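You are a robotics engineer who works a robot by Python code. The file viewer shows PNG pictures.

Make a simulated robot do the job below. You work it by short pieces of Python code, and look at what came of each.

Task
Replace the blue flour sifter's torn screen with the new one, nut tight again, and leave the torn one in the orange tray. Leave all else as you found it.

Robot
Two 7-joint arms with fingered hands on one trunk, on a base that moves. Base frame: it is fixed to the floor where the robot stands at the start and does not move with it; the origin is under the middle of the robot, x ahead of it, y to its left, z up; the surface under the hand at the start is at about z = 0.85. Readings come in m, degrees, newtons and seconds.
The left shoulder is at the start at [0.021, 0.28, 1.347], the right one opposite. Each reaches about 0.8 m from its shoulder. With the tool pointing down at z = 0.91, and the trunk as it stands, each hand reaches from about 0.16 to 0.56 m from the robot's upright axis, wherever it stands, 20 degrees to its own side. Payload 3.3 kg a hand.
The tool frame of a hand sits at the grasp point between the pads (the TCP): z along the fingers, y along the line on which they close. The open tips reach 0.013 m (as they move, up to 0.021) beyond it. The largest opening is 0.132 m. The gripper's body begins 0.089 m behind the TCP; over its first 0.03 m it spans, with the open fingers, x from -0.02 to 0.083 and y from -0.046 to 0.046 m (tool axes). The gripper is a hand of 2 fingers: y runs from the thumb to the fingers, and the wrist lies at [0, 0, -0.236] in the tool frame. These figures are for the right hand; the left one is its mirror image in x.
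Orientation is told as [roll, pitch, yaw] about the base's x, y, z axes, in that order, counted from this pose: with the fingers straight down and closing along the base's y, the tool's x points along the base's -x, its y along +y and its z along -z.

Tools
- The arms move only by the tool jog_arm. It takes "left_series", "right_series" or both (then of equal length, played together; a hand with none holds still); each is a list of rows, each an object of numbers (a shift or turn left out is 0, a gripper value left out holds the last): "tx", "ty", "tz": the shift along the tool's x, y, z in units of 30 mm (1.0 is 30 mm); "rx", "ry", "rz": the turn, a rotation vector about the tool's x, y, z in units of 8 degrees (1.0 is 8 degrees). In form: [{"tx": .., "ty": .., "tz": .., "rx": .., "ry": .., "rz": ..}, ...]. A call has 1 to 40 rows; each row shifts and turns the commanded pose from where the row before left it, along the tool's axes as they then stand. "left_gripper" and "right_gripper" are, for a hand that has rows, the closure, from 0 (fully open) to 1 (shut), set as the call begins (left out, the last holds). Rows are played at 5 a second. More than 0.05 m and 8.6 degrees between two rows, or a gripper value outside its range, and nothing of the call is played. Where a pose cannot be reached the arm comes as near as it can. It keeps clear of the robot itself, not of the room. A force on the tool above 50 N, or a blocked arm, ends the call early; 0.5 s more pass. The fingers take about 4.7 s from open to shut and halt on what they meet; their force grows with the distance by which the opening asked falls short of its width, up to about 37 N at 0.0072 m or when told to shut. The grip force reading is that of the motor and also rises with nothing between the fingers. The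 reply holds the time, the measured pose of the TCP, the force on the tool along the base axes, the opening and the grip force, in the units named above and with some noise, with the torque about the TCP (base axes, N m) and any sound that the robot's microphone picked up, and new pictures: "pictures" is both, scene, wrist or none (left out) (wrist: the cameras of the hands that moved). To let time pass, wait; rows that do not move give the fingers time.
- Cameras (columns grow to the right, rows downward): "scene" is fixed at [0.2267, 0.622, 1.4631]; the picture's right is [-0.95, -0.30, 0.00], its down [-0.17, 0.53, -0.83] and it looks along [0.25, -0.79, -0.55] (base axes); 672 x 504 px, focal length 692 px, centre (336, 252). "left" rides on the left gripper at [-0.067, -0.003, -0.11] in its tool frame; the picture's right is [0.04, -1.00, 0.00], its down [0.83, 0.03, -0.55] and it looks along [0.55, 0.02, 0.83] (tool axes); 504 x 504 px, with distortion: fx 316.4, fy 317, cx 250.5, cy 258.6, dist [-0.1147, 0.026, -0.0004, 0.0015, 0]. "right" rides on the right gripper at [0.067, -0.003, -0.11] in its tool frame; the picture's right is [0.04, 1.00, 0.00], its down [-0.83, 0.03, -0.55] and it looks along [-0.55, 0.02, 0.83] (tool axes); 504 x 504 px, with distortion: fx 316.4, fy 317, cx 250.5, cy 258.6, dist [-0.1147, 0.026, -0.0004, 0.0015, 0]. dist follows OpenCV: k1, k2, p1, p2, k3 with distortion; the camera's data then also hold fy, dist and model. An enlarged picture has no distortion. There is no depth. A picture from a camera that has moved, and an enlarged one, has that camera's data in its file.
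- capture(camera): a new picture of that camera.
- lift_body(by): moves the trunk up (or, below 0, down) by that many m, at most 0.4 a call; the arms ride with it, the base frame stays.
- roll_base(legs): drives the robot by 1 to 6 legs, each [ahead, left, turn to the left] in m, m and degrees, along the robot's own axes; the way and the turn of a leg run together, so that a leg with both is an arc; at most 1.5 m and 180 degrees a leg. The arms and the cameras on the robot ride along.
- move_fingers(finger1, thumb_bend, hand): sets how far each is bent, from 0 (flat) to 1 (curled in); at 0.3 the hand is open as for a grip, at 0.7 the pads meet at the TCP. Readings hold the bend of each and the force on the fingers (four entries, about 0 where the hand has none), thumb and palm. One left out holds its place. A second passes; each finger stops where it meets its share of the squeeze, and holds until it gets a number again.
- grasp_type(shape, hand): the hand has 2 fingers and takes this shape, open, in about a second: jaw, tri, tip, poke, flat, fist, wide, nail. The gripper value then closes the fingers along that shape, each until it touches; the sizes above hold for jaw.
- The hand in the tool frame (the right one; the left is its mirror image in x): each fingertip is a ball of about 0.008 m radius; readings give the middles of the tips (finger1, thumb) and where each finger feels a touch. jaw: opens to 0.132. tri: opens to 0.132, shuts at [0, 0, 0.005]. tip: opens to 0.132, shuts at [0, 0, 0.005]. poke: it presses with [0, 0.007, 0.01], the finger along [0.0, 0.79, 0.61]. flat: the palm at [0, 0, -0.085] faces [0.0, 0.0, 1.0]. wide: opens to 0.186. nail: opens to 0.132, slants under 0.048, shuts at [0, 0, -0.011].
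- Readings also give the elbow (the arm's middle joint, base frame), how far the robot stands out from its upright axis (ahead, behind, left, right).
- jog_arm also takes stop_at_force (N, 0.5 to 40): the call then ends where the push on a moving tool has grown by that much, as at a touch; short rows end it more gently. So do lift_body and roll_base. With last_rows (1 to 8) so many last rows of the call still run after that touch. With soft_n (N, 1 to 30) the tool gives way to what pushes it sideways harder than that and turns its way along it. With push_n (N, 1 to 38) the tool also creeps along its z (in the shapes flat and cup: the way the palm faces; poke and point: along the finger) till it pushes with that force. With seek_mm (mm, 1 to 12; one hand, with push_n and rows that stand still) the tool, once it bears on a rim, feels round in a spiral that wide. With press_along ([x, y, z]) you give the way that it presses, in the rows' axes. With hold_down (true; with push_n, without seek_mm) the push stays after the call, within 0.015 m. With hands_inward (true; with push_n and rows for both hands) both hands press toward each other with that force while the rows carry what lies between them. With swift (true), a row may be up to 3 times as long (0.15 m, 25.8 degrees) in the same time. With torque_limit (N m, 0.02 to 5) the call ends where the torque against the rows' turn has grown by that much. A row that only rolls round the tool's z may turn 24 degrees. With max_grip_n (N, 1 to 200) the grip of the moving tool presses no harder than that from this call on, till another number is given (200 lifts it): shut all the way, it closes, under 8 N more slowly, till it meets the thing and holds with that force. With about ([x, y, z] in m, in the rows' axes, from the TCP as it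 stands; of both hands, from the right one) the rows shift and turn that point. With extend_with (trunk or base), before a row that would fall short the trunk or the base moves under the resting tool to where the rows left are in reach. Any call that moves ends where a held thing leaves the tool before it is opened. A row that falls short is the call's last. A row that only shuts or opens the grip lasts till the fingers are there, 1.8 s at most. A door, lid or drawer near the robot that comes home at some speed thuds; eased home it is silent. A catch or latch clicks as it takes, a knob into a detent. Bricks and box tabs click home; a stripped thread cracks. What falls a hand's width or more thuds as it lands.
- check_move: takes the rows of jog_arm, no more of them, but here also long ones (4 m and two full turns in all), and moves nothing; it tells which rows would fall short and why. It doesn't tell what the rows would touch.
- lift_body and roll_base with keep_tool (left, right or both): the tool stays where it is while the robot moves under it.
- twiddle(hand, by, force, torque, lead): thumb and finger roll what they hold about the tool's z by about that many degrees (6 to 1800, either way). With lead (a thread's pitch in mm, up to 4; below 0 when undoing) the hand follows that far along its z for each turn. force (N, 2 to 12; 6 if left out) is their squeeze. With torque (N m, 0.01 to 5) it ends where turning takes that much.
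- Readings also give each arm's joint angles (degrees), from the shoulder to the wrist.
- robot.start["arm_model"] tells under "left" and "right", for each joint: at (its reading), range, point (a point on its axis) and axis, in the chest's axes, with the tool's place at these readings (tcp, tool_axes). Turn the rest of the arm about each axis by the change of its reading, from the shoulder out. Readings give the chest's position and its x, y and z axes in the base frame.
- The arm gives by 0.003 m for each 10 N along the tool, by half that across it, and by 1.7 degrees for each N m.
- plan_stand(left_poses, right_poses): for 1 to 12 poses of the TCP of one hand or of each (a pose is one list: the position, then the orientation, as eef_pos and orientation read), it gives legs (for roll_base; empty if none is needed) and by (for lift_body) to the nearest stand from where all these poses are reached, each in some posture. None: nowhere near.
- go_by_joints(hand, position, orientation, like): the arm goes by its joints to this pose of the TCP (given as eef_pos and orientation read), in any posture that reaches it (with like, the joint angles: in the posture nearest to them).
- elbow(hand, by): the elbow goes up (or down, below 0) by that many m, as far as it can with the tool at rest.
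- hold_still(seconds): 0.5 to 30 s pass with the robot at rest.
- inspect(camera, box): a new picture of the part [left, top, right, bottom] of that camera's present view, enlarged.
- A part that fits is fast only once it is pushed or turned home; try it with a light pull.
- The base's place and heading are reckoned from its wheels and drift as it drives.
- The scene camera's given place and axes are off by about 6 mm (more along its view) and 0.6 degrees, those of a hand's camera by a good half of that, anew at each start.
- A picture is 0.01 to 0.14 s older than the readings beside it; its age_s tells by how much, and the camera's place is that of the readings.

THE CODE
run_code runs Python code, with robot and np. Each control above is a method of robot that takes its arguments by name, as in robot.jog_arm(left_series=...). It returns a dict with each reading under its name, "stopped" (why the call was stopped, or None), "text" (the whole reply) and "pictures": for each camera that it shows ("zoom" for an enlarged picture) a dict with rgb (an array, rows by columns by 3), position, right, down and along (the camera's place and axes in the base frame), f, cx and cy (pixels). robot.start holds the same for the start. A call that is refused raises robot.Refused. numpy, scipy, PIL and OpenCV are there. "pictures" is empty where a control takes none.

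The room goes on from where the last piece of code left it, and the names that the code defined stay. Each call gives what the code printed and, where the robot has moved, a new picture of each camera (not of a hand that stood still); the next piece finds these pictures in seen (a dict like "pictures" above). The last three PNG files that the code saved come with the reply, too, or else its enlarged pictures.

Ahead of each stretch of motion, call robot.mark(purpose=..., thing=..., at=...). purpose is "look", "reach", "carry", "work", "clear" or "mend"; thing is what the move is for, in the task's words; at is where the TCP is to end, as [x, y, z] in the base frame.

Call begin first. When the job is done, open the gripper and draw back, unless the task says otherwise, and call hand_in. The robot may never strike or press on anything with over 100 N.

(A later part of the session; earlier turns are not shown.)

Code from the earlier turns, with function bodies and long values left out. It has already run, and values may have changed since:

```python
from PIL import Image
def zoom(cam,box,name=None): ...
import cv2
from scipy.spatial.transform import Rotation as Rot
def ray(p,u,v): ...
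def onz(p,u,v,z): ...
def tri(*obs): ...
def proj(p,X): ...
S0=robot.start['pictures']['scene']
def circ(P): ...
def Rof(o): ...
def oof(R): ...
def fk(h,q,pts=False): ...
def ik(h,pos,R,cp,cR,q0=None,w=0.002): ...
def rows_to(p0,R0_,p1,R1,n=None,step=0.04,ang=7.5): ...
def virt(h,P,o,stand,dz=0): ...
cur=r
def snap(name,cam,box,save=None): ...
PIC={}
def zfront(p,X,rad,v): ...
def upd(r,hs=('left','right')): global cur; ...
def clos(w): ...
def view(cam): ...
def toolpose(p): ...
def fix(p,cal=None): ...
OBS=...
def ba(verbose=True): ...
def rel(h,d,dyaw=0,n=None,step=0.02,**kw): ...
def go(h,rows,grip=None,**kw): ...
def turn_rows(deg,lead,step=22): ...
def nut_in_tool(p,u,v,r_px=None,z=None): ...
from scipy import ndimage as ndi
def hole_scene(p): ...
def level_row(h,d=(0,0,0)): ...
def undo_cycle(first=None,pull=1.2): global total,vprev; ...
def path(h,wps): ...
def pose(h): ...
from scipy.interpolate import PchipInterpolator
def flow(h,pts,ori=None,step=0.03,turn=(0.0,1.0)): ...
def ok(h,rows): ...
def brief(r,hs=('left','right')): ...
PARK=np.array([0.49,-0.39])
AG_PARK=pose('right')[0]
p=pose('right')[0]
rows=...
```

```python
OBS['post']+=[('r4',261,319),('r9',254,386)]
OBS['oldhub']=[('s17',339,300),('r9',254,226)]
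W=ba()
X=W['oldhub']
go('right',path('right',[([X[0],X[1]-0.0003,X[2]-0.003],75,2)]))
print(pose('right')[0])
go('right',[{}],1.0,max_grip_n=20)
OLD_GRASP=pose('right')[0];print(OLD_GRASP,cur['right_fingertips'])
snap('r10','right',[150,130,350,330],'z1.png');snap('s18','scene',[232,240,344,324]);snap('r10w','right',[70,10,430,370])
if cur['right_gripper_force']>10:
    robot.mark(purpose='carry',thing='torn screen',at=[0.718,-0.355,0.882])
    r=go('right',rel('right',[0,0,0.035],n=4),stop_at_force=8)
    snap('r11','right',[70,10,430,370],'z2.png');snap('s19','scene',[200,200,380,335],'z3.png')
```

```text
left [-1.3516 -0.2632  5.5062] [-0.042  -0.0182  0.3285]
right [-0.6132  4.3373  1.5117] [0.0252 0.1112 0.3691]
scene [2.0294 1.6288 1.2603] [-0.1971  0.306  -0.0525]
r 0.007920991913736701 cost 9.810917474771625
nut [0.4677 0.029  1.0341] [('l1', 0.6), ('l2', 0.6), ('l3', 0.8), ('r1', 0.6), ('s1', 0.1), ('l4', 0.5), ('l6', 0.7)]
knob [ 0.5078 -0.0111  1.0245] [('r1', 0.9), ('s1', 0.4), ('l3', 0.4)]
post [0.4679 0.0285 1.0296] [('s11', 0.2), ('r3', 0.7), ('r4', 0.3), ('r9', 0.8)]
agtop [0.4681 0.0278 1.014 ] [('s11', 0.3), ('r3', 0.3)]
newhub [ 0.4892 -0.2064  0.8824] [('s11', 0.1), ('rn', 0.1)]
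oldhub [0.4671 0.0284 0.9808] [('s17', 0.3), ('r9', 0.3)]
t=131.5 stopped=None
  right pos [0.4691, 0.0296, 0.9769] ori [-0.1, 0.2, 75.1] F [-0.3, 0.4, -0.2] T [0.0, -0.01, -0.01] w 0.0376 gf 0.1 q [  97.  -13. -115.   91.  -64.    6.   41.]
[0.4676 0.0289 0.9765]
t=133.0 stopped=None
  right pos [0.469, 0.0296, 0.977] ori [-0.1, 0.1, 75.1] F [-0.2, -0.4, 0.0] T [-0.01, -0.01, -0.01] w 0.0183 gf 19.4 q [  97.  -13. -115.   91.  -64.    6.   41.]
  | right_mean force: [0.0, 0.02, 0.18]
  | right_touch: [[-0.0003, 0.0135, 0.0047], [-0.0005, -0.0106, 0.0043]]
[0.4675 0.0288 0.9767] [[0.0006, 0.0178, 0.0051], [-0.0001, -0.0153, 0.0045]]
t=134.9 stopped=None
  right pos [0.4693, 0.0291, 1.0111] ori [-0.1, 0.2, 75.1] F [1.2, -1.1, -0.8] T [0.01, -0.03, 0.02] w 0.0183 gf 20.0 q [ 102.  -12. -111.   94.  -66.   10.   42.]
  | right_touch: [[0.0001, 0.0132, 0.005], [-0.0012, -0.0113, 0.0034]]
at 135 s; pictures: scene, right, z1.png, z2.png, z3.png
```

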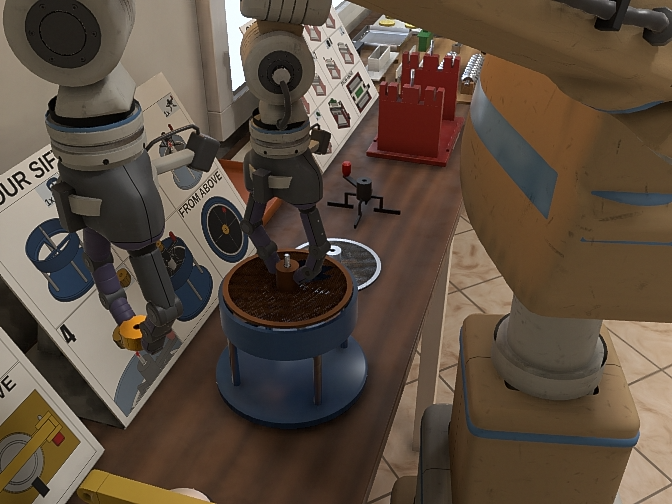

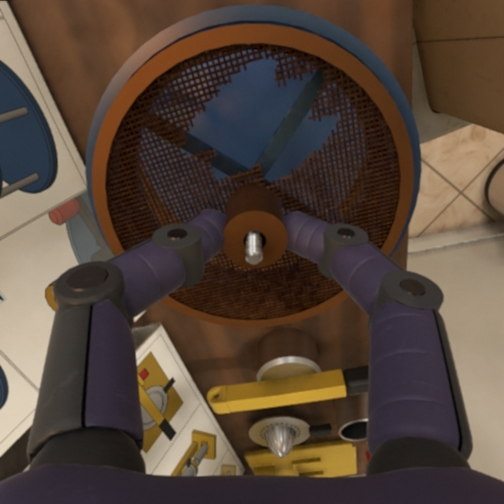

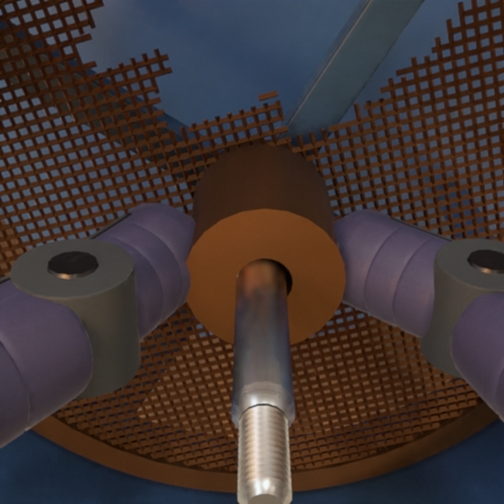

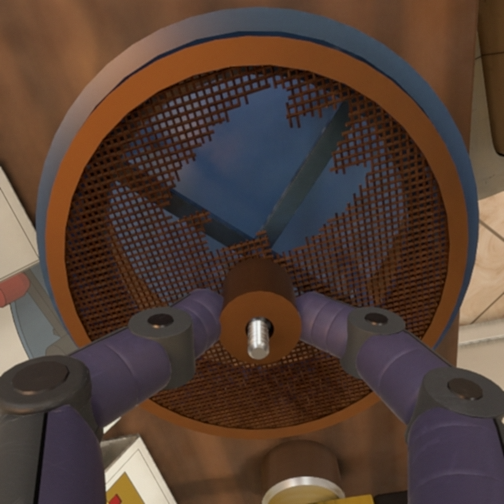

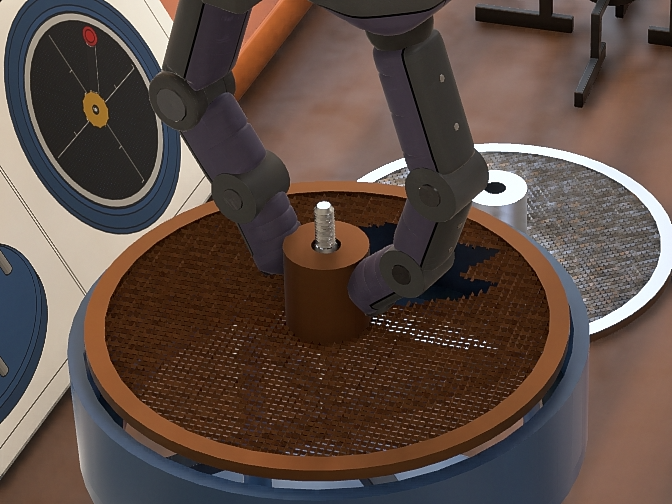

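```python
print('board2 corner',onz(fix(dict(S0,cam='scene')),322,173,0.85),onz(fix(dict(S0,cam='scene')),235,160,0.85))
p=pose('right')[0]
TRAY=np.array([0.718,-0.356])
rows=flow('right',[[p[0],p[1],1.068],[0.478,-0.04,1.085],[0.53,-0.23,1.06],[0.63,-0.345,1.02],[*TRAY,0.955],[*TRAY,0.92]],75,step=0.027,turn=(0.2,0.9))
if ok('right',rows):
    go('right',rows+[{}]);print(pose('right')[0])
    snap('r12','right',[0,0,504,504],'z2.png');snap('s20','scene',[190,130,320,228],'z3.png');snap('s20b','scene',[200,220,400,370],'z1.png')
```

```text
board2 corner [ 0.6045 -0.5005  0.85  ] [ 0.7858 -0.5004  0.85  ]
every row is in reach
t=140.7 stopped=None
  right pos [0.7204, -0.3568, 0.9191] ori [-0.1, -0.3, 75.2] F [-0.8, 0.2, -0.3] T [-0.02, 0.01, 0.04] w 0.0183 gf 20.2 q [  86.   33. -125.   50.  -57.   20.  -40.]
  | right_touch: [[-0.0001, 0.0128, 0.0045], [0.0002, -0.0108, 0.0045]]
[ 0.7193 -0.3555  0.918 ]
at 141 s; pictures: scene, right, z2.png, z3.png, z1.png
```

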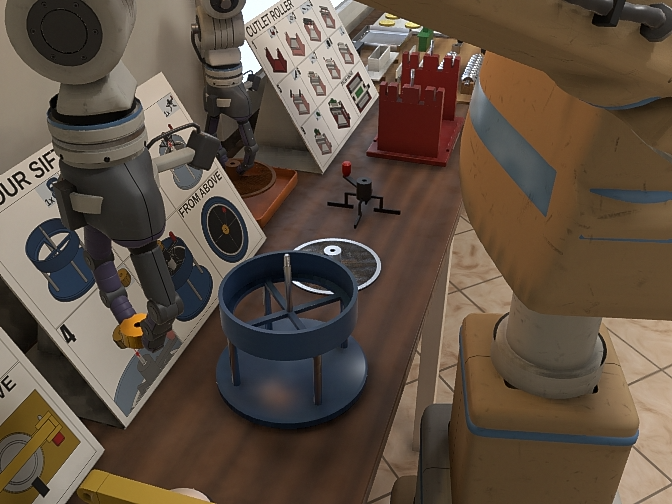

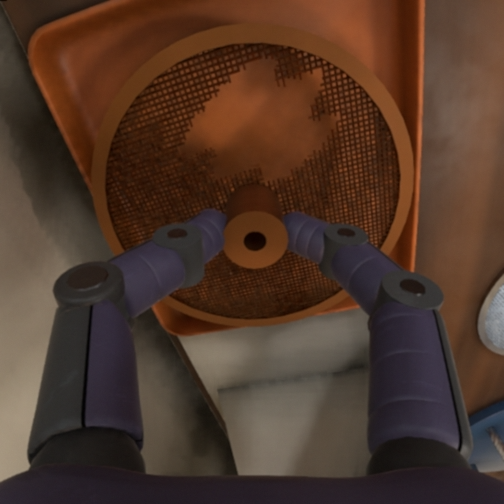

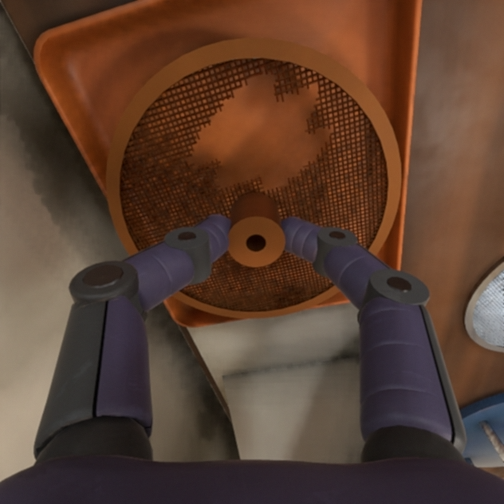

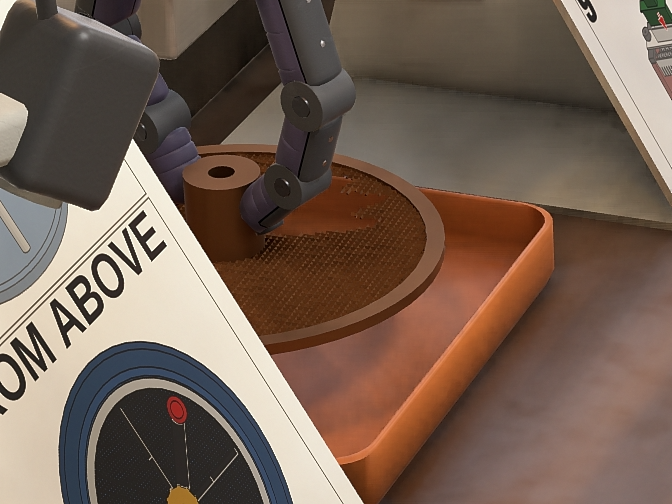

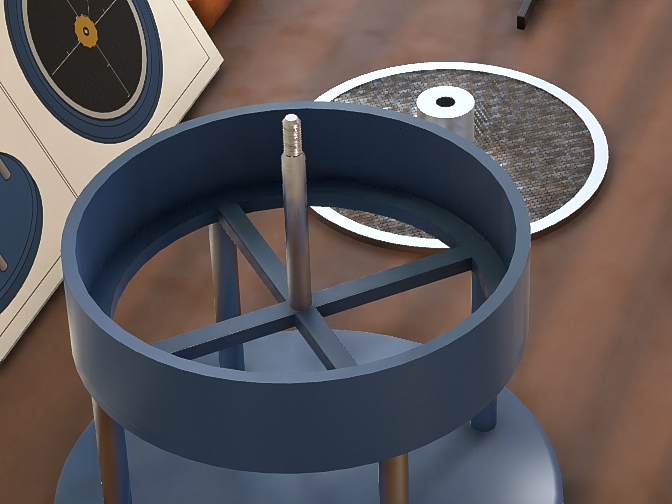

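```python
q=fix(PIC['r12'])
for z in (0.872,0.876):
    print(z,'far',[onz(q,u,v,z)[:2] for u,v in [(36,65),(100,205)]],'near',[onz(q,u,v,z)[:2] for u,v in [(422,5),(405,250)]],'-y',[onz(q,u,v,z)[:2] for u,v in [(55,26),(130,2)]],'+y',[onz(q,u,v,z)[:2] for u,v in [(195,327),(345,303)]])
print(circ([onz(q,u,v,0.8945) for u,v in [(258,38),(106,180),(402,185),(250,319),(150,80),(360,82),(380,258),(130,255)]]))
```

```text
0.872 far [array([ 0.8025, -0.4418]), array([ 0.8094, -0.3726])] near [array([ 0.6307, -0.4239]), array([ 0.6286, -0.2984])] -y [array([ 0.7855, -0.4522]), array([ 0.7502, -0.4521])] +y [array([ 0.789 , -0.2599]), array([ 0.6695, -0.2592])]
0.876 far [array([ 0.8   , -0.4412]), array([ 0.8067, -0.3738])] near [array([ 0.6326, -0.4237]), array([ 0.6306, -0.3015])] -y [array([ 0.7835, -0.4513]), array([ 0.7491, -0.4512])] +y [array([ 0.7869, -0.2639]), array([ 0.6704, -0.2632])]
(array([ 0.7187, -0.3535]), np.float64(0.0754), 0.00068)
at 141 s; pictures: none, as the robot has not moved
```

```python
r=go('right',rel('right',[-0.0005,-0.002,-0.026],n=3)+rel('right',[0,0,-0.016],n=6),stop_at_force=2.5)
print(pose('right')[0])
snap('r13','right',[0,0,504,504],'z2.png');snap('s21','scene',[190,130,320,228],'z3.png')
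```

```text
t=143.6 stopped=stopped in row 9 (right hand): the force on the tool changed by as much as was asked; the commanded pose now lies on the row's line, as far along as the tool got
  right pos [0.7186, -0.3566, 0.8812] ori [0.0, -0.3, 75.2] F [-0.9, 0.3, 0.0] T [0.01, 0.03, 0.04] w 0.0184 gf 19.4 q [  80.   30. -127.   41.  -53.   23.  -41.]
  | right_touch: [[-0.0003, 0.0121, 0.0052], [-0.0003, -0.0106, 0.0042]]
  | stopped in row 9 (right hand): the force on the tool changed by as much as was asked; the commanded pose now lies on the row's line, as far along as the tool got
[ 0.7177 -0.3582  0.8801]
at 144 s; pictures: scene, right, z2.png, z3.png
```

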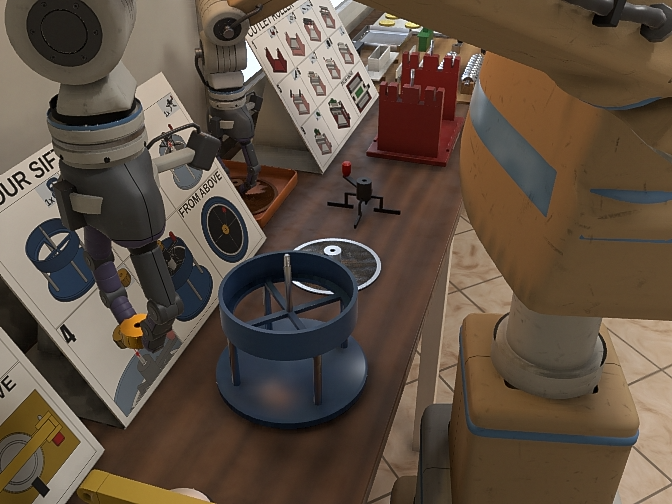

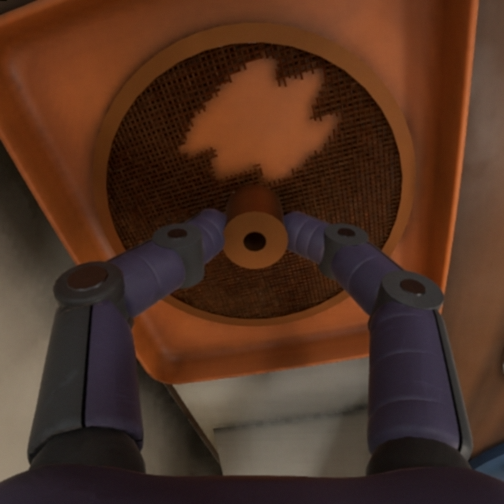

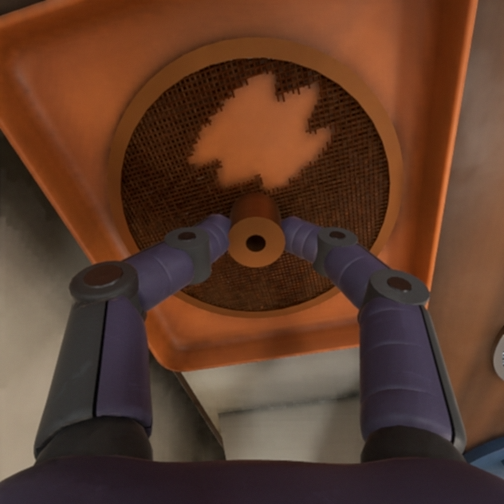

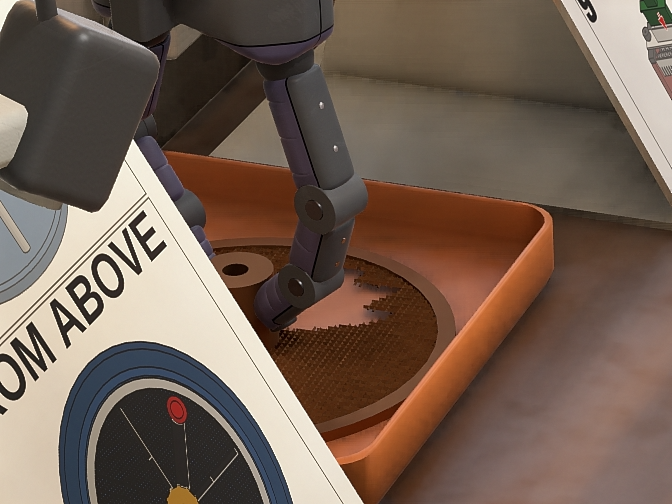

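```python
robot.mark(purpose='clear',thing='torn screen',at=[0.718,-0.358,0.925])
go('right',[{}]*3,clos(0.042))
assert cur['right_gripper_width']>0.03
NEW=W['newhub']
robot.mark(purpose='reach',thing='new screen',at=[0.489,-0.206,0.877])
p=pose('right')[0]
rows=flow('right',[[p[0],p[1],0.92],[0.62,-0.335,0.96],[0.51,-0.23,0.94],[NEW[0],NEW[1],0.9]],75,step=0.028)
if ok('right',rows):
    go('right',rows+[{}]);print(pose('right')[0])
    snap('r14','right',[150,130,350,330],'z2.png');snap('s22','scene',[280,205,392,289],'z3.png')
```

```text
t=145.3 stopped=None
  right pos [0.7188, -0.3569, 0.8809] ori [-0.1, -0.3, 75.2] F [0.4, 0.5, 0.5] T [0.0, 0.0, 0.02] w 0.0425 gf 0.1 q [  80.   30. -126.   41.  -53.   23.  -40.]
  | right_mean force: [-0.2, 0.19, 0.42]
every row is in reach
t=149.2 stopped=None
  right pos [0.4907, -0.204, 0.9018] ori [-0.1, -0.2, 75.1] F [0.5, 0.0, 0.3] T [-0.02, 0.0, -0.02] w 0.0425 gf 0.1 q [  80.   34. -116.  117.  -65.  -21.   17.]
[ 0.4907 -0.2053  0.9018]
at 149 s; pictures: scene, right, z2.png, z3.png
```

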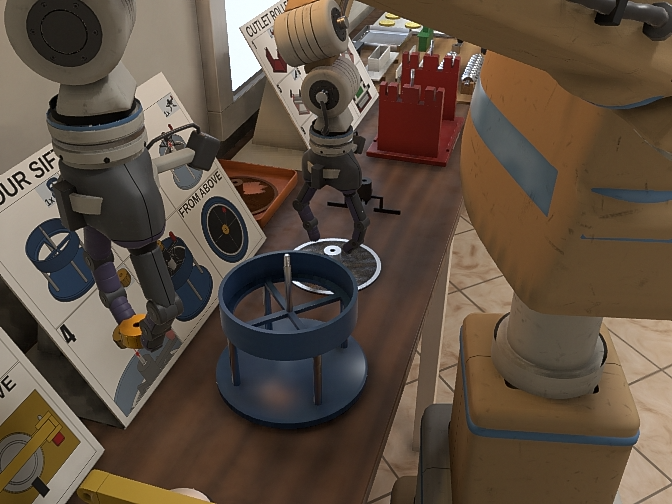

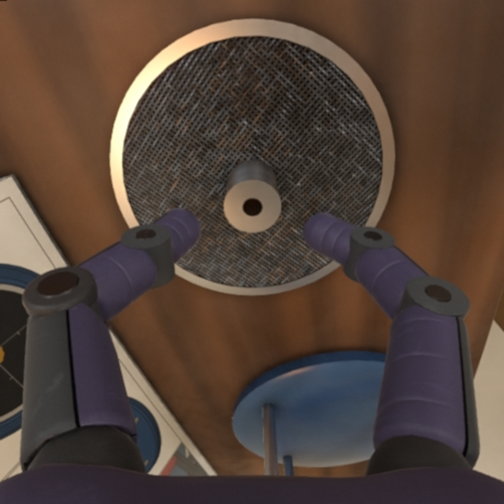

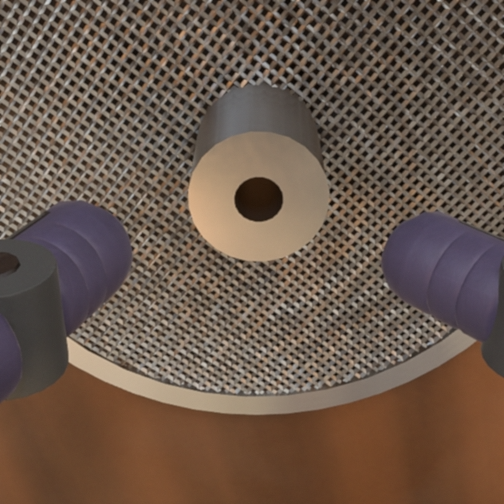

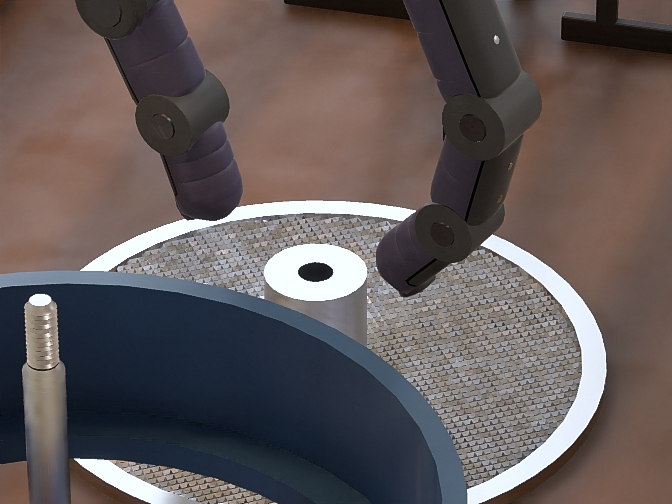

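```python
OBS['newhub']+=[('r14',258.7,199.5)]
W=ba();X=W['newhub']
go('right',path('right',[([X[0],X[1],X[2]-0.003],75,2)]))
print(pose('right')[0])
snap('r15','right',[150,130,350,330],'z1.png')
go('right',[{}],1.0,max_grip_n=20)
NEW_GRASP=pose('right')[0];print(NEW_GRASP,cur['right_fingertips'])
snap('r16','right',[150,130,350,330],'z2.png');snap('s23','scene',[280,205,392,289],'z3.png')
```

```text
left [-1.28   -0.2954  5.5652] [-0.0502 -0.0493  0.3172]
right [-0.3059  4.2737  1.5674] [-0.0113 -0.0112  0.3406]
scene [ 2.62   -0.2431  1.4993] [-0.3791  0.2561  0.0432]
r 0.007929104155058979 cost 10.200411226160496
nut [0.4676 0.0291 1.0338] [('l1', 0.4), ('l2', 0.6), ('l3', 0.8), ('r1', 0.5), ('s1', 0.2), ('l4', 0.5), ('l6', 0.7)]
knob [ 0.5078 -0.011   1.0238] [('r1', 0.9), ('s1', 0.4), ('l3', 0.4)]
post [0.4679 0.0288 1.0292] [('s11', 0.2), ('r3', 0.8), ('r4', 0.3), ('r9', 0.9)]
agtop [0.4682 0.028  1.0135] [('s11', 0.3), ('r3', 0.3)]
newhub [ 0.4899 -0.2072  0.8799] [('s11', 0.1), ('rn', 0.3), ('r14', 0.3)]
oldhub [0.4672 0.0287 0.9802] [('s17', 0.3), ('r9', 0.3)]
t=150.1 stopped=None
  right pos [0.4892, -0.2073, 0.8776] ori [0.3, 0.1, 75.1] F [-0.5, 0.5, 0.5] T [-0.02, 0.01, 0.01] w 0.0425 gf 0.1 q [  78.   33. -118.  113.  -61.  -22.   13.]
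[ 0.4908 -0.2077  0.8761]
t=151.7 stopped=None
  right pos [0.4904, -0.2077, 0.8761] ori [0.3, 0.1, 75.0] F [-0.3, 0.4, -0.9] T [-0.03, 0.01, -0.02] w 0.0216 gf 20.0 q [  78.   33. -118.  113.  -61.  -22.   13.]
  | right_mean force: [0.12, -0.04, -0.03]
  | right_touch: [[-0.0001, 0.0126, 0.0041], [-0.0017, -0.0116, 0.0042]]
[ 0.49   -0.2062  0.876 ] [[0.0002, 0.0186, 0.005], [-0.0003, -0.0175, 0.0034]]
at 152 s; pictures: scene, right, z1.png, z2.png, z3.png
```

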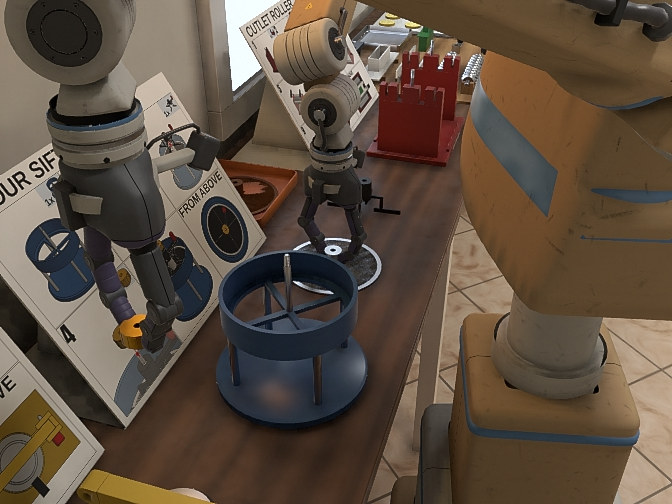

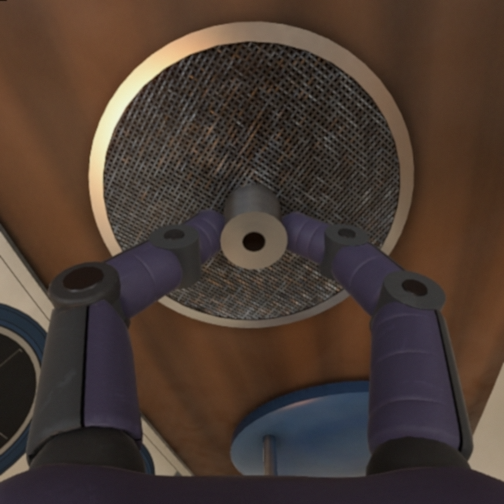

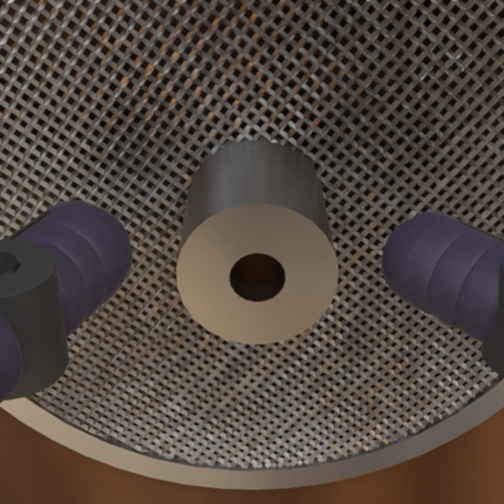

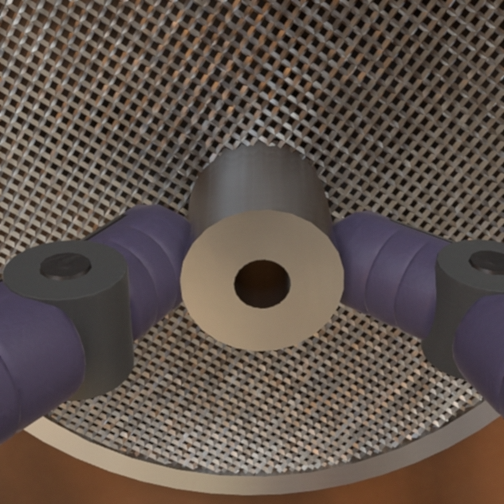

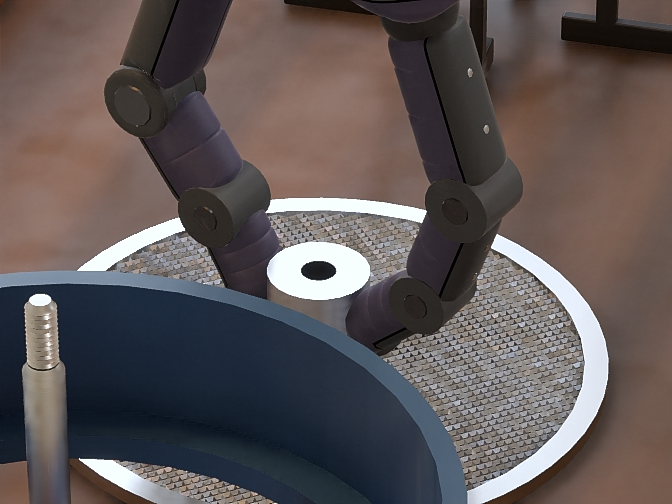

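```python
robot.mark(purpose='carry',thing='new screen',at=[0.4677,0.0287,0.977])
p=pose('right')[0]
rows=flow('right',[[p[0],p[1],0.93],[0.492,-0.185,1.02],[0.485,-0.09,1.078],[0.469,0.018,1.076],[0.4678,0.0287,1.063]],None,step=0.027)
if ok('right',rows):
    go('right',rows+[{}]*2);print(pose('right')[0])
    snap('r17','right',[150,130,350,330],'z1.png');snap('s24','scene',[232,200,344,284],'z2.png');snap('s24w','scene',[200,180,380,315],'z3.png')
```

```text
every row is in reach
t=155.8 stopped=None
  right pos [0.4661, 0.0288, 1.0629] ori [0.1, 0.3, 75.0] F [-0.3, 0.1, -0.8] T [-0.01, -0.02, -0.03] w 0.0216 gf 19.3 q [ 108.  -10. -105.   97.  -70.   15.   44.]
  | right_mean force: [0.11, 0.03, -0.61]
  | right_touch: [[0.0008, 0.013, 0.004], [-0.001, -0.0115, 0.0031]]
[0.4652 0.0293 1.0611]
at 156 s; pictures: scene, right, z1.png, z2.png, z3.png
```

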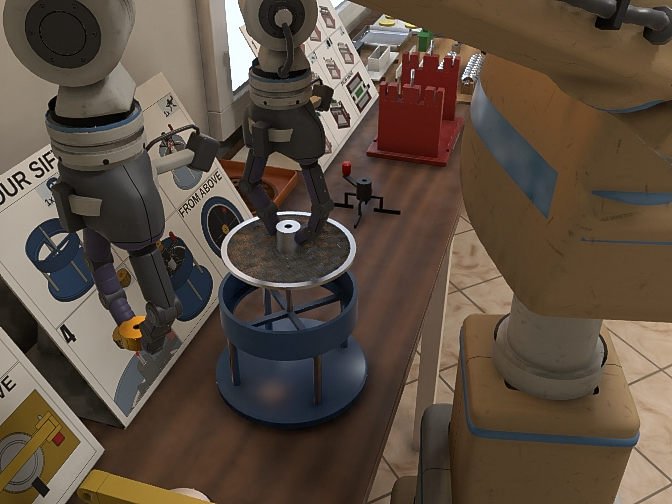

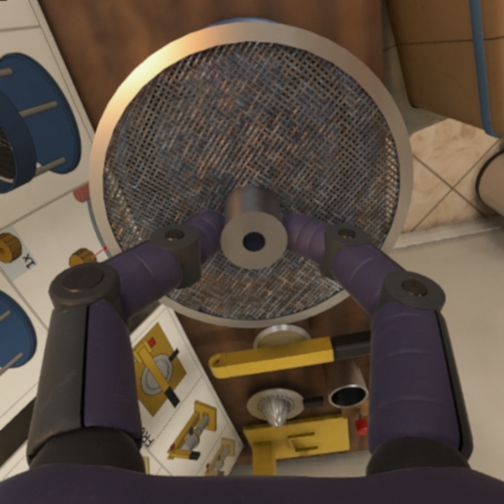

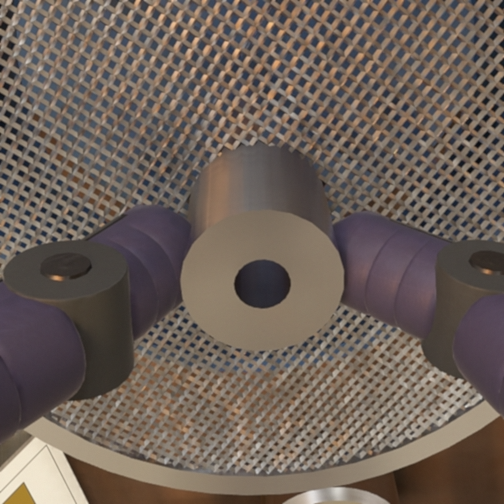

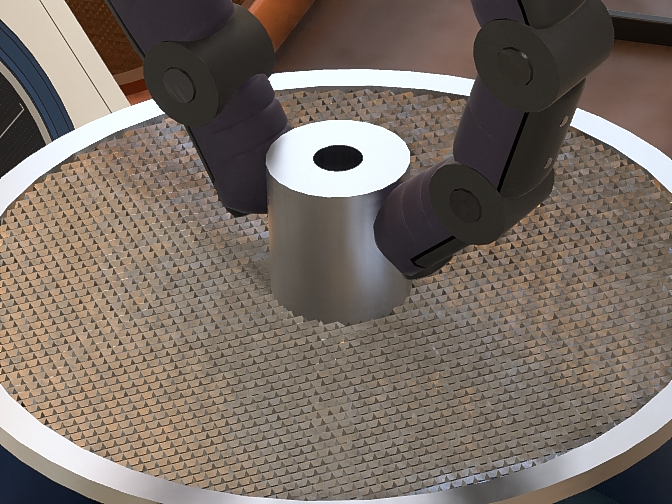

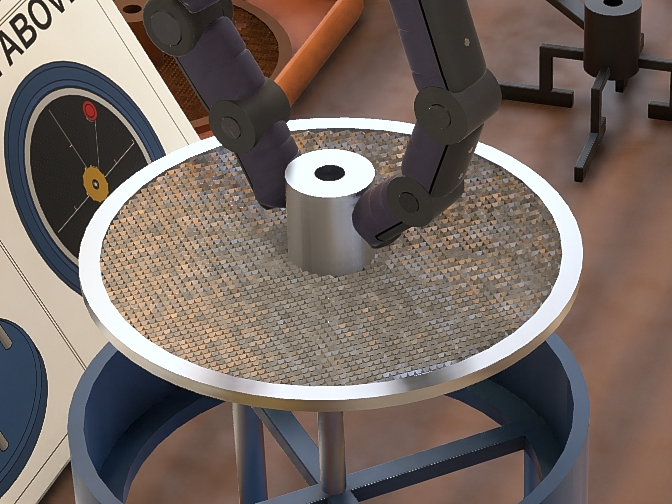

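```python
H,e=tri((fix(PIC['s24']),338,158),(fix(PIC['r17']),262.3,283.3));print(H,e,W['post'])
t,R=toolpose(PIC['r17']);print('in tool',R.T@(H-t))
def dist_from_size(p,u1,v1,u2,v2,D):
    q=fix(p);o,d1=ray(q,u1,v1);o,d2=ray(q,u2,v2);return o,d1,d2
q=fix(PIC['s24']);print('axis in scene',proj(q,[[0.4679,0.0288,z] for z in (1.0292,1.065)]))
# old screen on the post for reference
print('old',tri((fix(PIC['s19']),326,245),(fix(PIC['r11']),261,328)),toolpose(PIC['r11'])[0])
a=snap('r17b','right',[150,0,350,200],'z1.png')
im=a['rgb'].copy();an=np.linspace(0,6.283,200)
b=PIC['r11'];imb=b['rgb'].copy()
for P_,I in ((a,im),(b,imb)):
  for rad,z in ((0.083,0.983),(0.0935,0.861)):
    for u in proj(fix(P_),np.c_[0.4677+rad*np.cos(an),0.0287+rad*np.sin(an),z+0*an]): cv2.circle(I,(int(round(u[0])),int(round(u[1]))),1,(0,255,0) if z>0.9 else (255,0,0),-1)
Image.fromarray(np.hstack([im,imb])).save('z1.png')
```

```text
[0.4643 0.0288 1.0672] [0.0, 0.0] [0.4679 0.0288 1.0292]
in tool [ 0.0008  0.0007 -0.0061]
axis in scene [[327.215  329.3385]
 [319.6674 165.4275]]
old (array([0.4668, 0.0299, 1.0155]), [0.0003, 0.0003]) [0.4681 0.0297 1.0116]
at 156 s; pictures: z1.png
```

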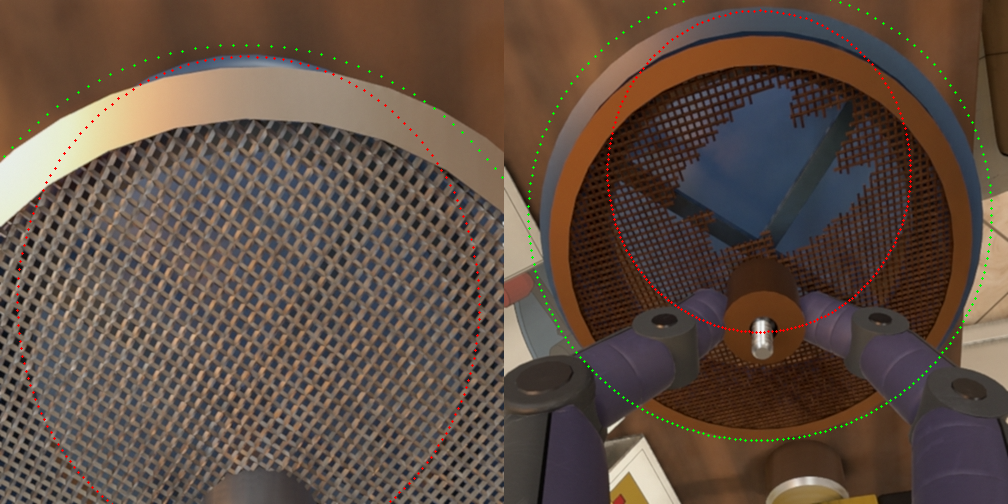

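```python
def dark_hole(p,u,v,w=45,thr=70):
    im=p['rgb'].astype(float).mean(2)[v-w:v+w,u-w:u+w];l,n=ndi.label(ndi.binary_opening(im<thr));k=np.argmax(ndi.sum(l>0,l,range(1,n+1)))+1
    m=ndi.binary_fill_holes(l==k);c=ndi.center_of_mass(m);return c[1]+u-w,c[0]+v-w,m.sum()
print(dark_hole(PIC['s24'],338,158,32,150))
go('right',rel('right',[0.0032,0,-0.001],n=1)+[{}])
s=snap('s25','scene',[232,200,344,284],'z1.png');rr=snap('r18','right',[150,130,350,330])
h=dark_hole(s,322,162,32,150);H,e=tri((fix(s),h[0],h[1]),(fix(rr),262.3,283.3));print(h,H,e,pose('right')[0])
if np.linalg.norm(H[:2]-W['post'][:2])<0.0013:
    r=go('right',rel('right',[*(W['post'][:2]-H[:2])*0.6,-0.003],n=1)+rel('right',[0,0,-0.037],n=8),stop_at_force=3)
    print(pose('right')[0])
    snap('r19','right',[150,130,350,330],'z2.png');snap('s26','scene',[200,200,380,335],'z3.png')
```

```text
(np.float64(337.6108986615679), np.float64(157.73326959847037), np.int64(1046))
t=156.7 stopped=None
  right pos [0.4692, 0.0284, 1.0613] ori [0.1, 0.3, 75.0] F [-0.4, 0.0, -0.3] T [0.0, -0.03, 0.01] w 0.0216 gf 20.0 q [ 108.  -10. -106.   96.  -70.   16.   44.]
  | right_touch: [[0.0021, 0.0134, 0.0043], [-0.0008, -0.0122, 0.0038]]
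(np.float64(320.6388349514563), np.float64(156.31650485436893), np.int64(1030)) [0.4677 0.0288 1.0669] [0.0, 0.0] [0.4685 0.0289 1.0615]
t=158.8 stopped=None
  right pos [0.4696, 0.0273, 1.0218] ori [0.1, 0.3, 75.0] F [-1.4, 0.5, 0.0] T [0.02, 0.02, 0.0] w 0.0216 gf 19.7 q [ 103.  -11. -110.   94.  -67.   11.   42.]
  | right_touch: [[0.0012, 0.0142, 0.0036], [-0.0014, -0.012, 0.004]]
[0.4686 0.0282 1.021 ]
at 159 s; pictures: scene, right, z1.png, z2.png, z3.png
```

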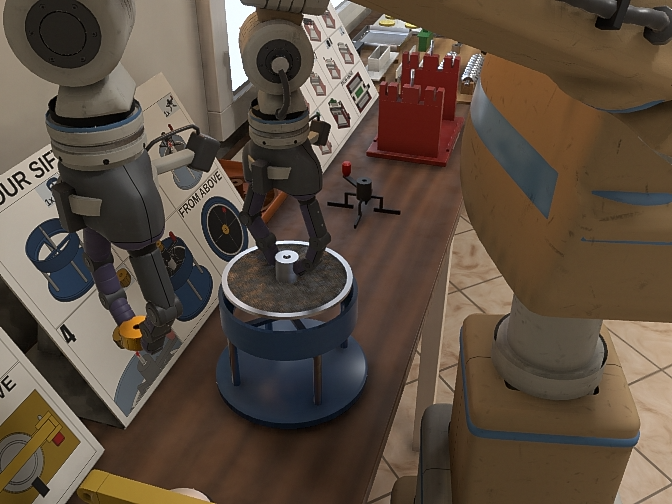

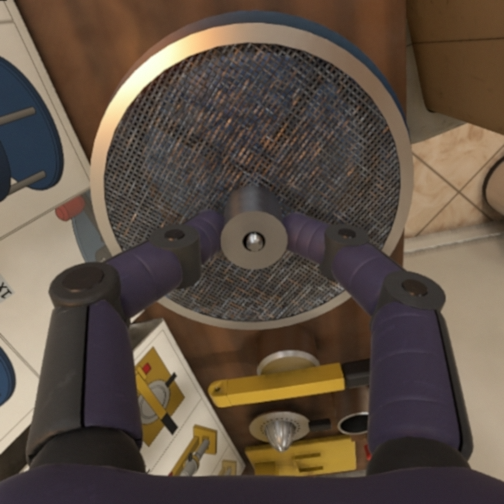

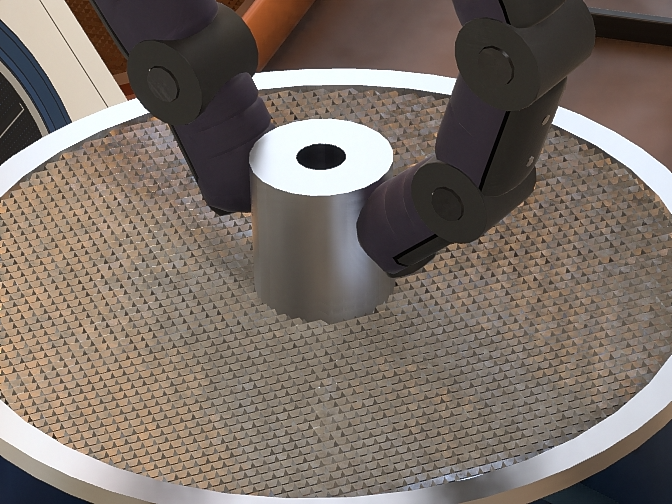

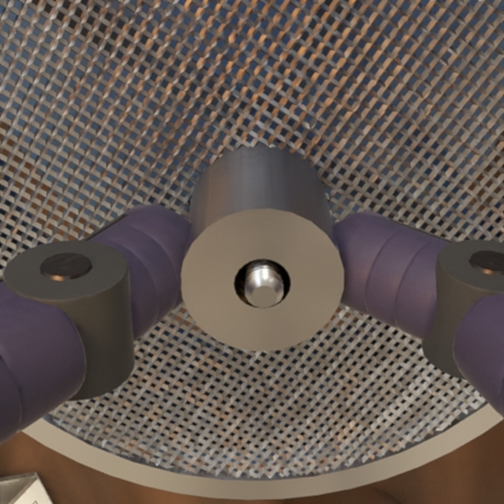

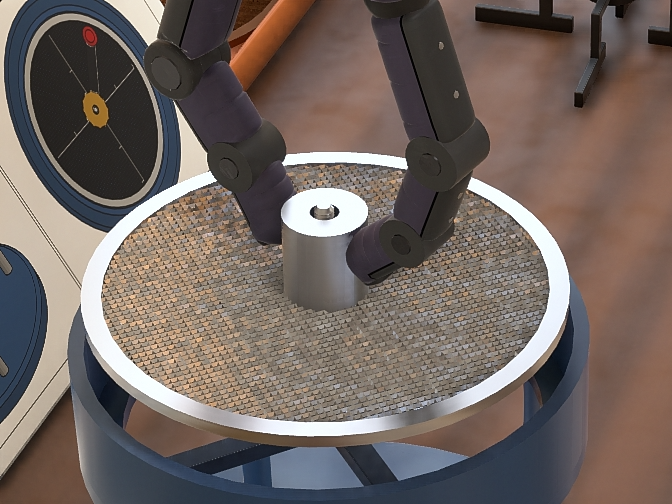

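```python
r=go('right',rel('right',[-0.0005,0.0006,-0.009],n=2)+rel('right',[0,0,-0.030],n=6)+rel('right',[0,0,-0.011],n=5),stop_at_force=4)
print(pose('right')[0])
snap('r20','right',[70,0,430,360],'z2.png');snap('s27','scene',[232,240,344,324],'z3.png')
```

```text
t=162.0 stopped=stopped in row 13 (right hand): the force on the tool changed by as much as was asked; the commanded pose now lies on the row's line, as far along as the tool got
  right pos [0.4703, 0.0283, 0.9758] ori [0.1, 0.3, 75.0] F [-0.7, 0.7, 1.6] T [-0.03, 0.02, 0.01] w 0.022 gf 20.7 q [  96.  -13. -114.   90.  -64.    6.   40.]
  | right_touch: [[0.0018, 0.0128, 0.004], [-0.0008, -0.0118, 0.0035]]
  | stopped in row 13 (right hand): the force on the tool changed by as much as was asked; the commanded pose now lies on the row's line, as far along as the tool got
[0.4686 0.0283 0.9743]
at 162 s; pictures: scene, right, z2.png, z3.png
```

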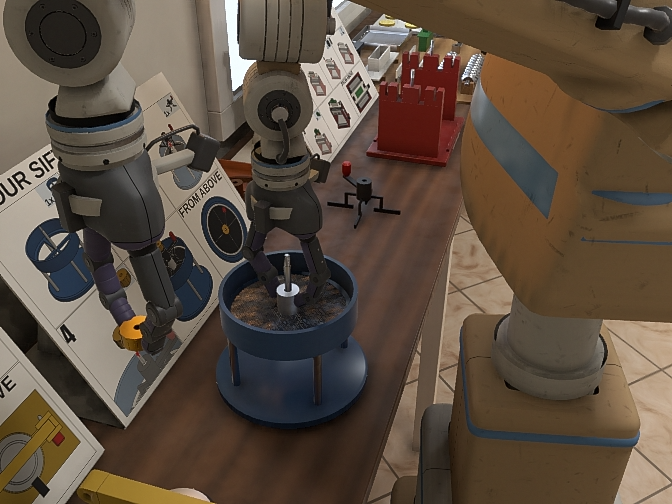

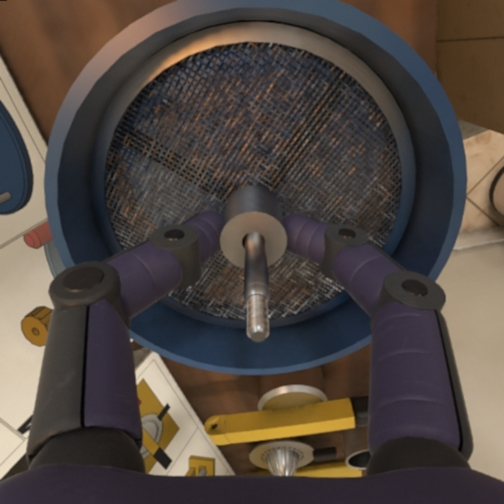

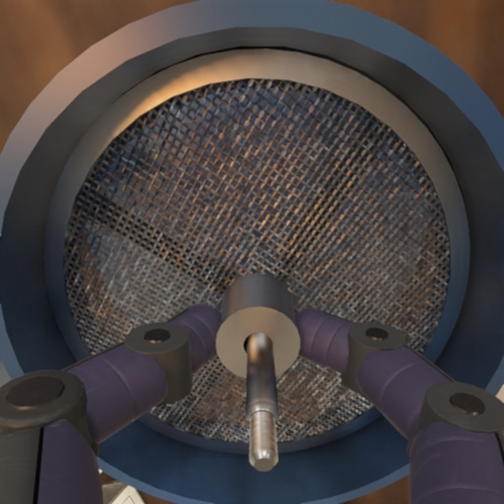

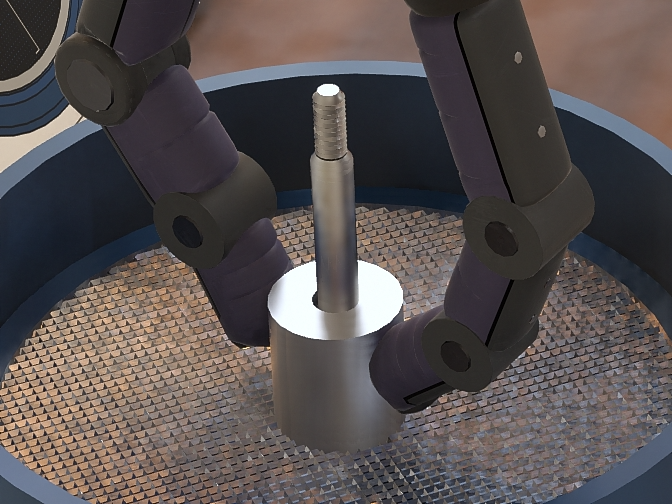

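```python
robot.mark(purpose='clear',thing='new screen',at=[0.468,0.028,1.05])
go('right',[{}]*3,clos(0.040))
assert cur['right_gripper_width']>0.03
robot.mark(purpose='reach',thing='agitator of the sifter',at=[float(x) for x in AG_PARK])
p=pose('right')[0]
rows=flow('right',[[p[0],p[1],1.03],[0.474,-0.02,1.055],[0.505,-0.2,1.035],[AG_PARK[0],AG_PARK[1]+0.008,0.955],[AG_PARK[0],AG_PARK[1],0.928]],75,step=0.028)
if ok('right',rows):
    go('right',rows+[{}]);print(pose('right')[0])
    snap('r21','right',[150,130,350,330],'z2.png');snap('s28','scene',[200,220,400,370],'z3.png')
```

```text
t=163.3 stopped=None
  right pos [0.4694, 0.0285, 0.9754] ori [0.1, 0.3, 75.0] F [-0.3, 0.8, 0.6] T [-0.02, -0.01, -0.01] w 0.0414 gf 0.1 q [  96.  -13. -114.   90.  -64.    6.   40.]
  | right_mean force: [-0.26, 0.29, 0.77]
every row is in reach
t=168.2 stopped=None
  right pos [0.4921, -0.3898, 0.9269] ori [0.1, 0.0, 74.9] F [-0.7, 0.6, -0.3] T [0.01, 0.02, 0.04] w 0.0417 gf 0.1 q [  90.   74. -123.  122.  -61.  -16.  -19.]
[ 0.492  -0.3882  0.9259]
at 168 s; pictures: scene, right, z2.png, z3.png
```

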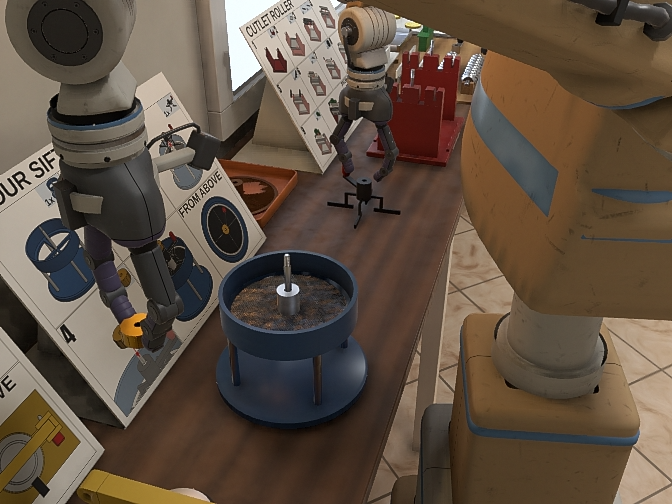

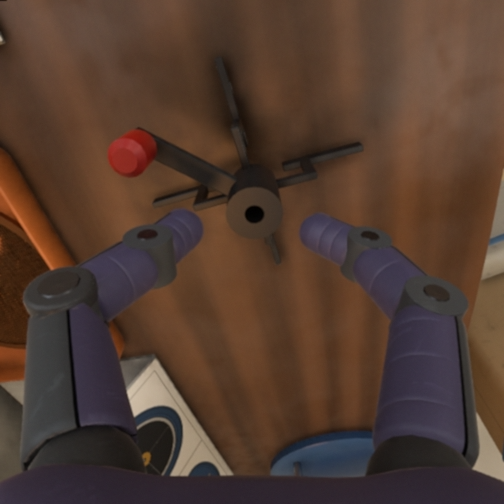

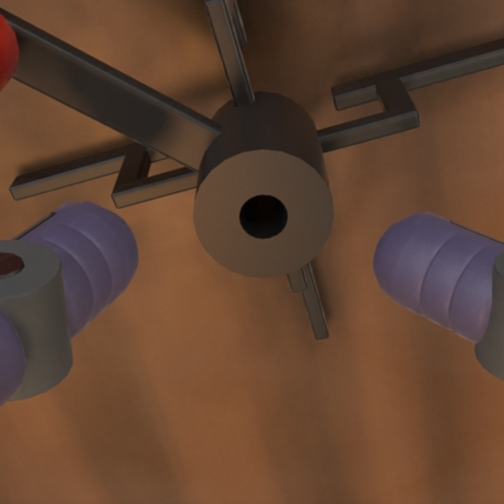

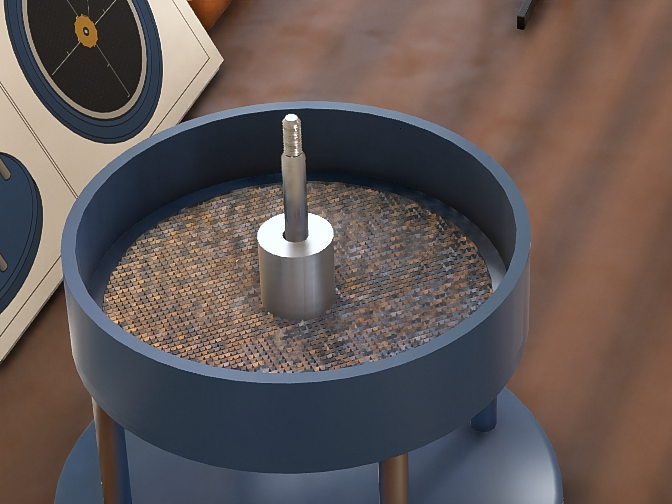

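```python
X=onz(fix(PIC['r21']),263.5,216.5,0.9085);X0=onz(fix(PIC['r8']),262.5,281,0.9085);print(X,X0,toolpose(PIC['r8'])[0])
go('right',path('right',[([X[0]+0.0004,X[1]-0.0002,0.9047],75,2)]))
print(pose('right')[0])
go('right',[{}],1.0,max_grip_n=20)
print(pose('right')[0],cur['right_fingertips'])
snap('r22','right',[150,130,350,330],'z1.png')
assert cur['right_gripper_force']>10 and cur['right_gripper_width']>0.015
robot.mark(purpose='carry',thing='agitator of the sifter',at=[0.468,0.0288,1.011])
p=pose('right')[0]
rows=flow('right',[[p[0],p[1],0.95],[0.505,-0.2,1.06],[0.482,-0.06,1.105],[0.470,0.015,1.104],[0.4688,0.0285,1.088],[0.4688,0.0285,1.066]],None,step=0.027)
if ok('right',rows):
    go('right',rows+[{}]*2);print(pose('right')[0])
    snap('r23','right',[150,130,350,330],'z2.png');snap('s29','scene',[232,200,344,284],'z3.png')
```

```text
[ 0.4905 -0.3889  0.9085] [ 0.4916 -0.3893  0.9085] [ 0.4924 -0.3896  0.9045]
t=169.0 stopped=None
  right pos [0.492, -0.3894, 0.9061] ori [0.2, 0.0, 74.9] F [-0.1, -0.1, 0.2] T [-0.03, -0.01, 0.0] w 0.0417 gf 0.1 q [  86.   72. -124.  118.  -57.  -18.  -22.]
[ 0.4908 -0.3896  0.9045]
t=170.6 stopped=None
  right pos [0.492, -0.3893, 0.9064] ori [0.1, 0.0, 74.9] F [0.5, 0.1, -0.2] T [0.0, 0.0, -0.01] w 0.0214 gf 20.1 q [  86.   72. -124.  119.  -57.  -18.  -22.]
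  | right_mean force: [0.33, -0.01, 0.06]
  | right_touch: [[0.0006, 0.0127, 0.0053], [0.0001, -0.0115, 0.0044]]
[ 0.4908 -0.3896  0.9048] [[0.0003, 0.0179, 0.005], [0.0003, -0.0157, 0.0039]]
every row is in reach
t=175.8 stopped=None
  right pos [0.4692, 0.027, 1.0678] ori [0.1, -0.4, 75.0] F [1.0, -0.1, -0.4] T [0.01, -0.05, -0.01] w 0.0213 gf 20.2 q [ 109.   -9. -105.   98.  -69.   16.   44.]
  | right_mean force: [0.03, 0.05, -0.28]
  | right_touch: [[0.0003, 0.0132, 0.0052], [0.0006, -0.0115, 0.0041]]
[0.4694 0.0258 1.0666]
at 176 s; pictures: scene, right, z1.png, z2.png, z3.png
```

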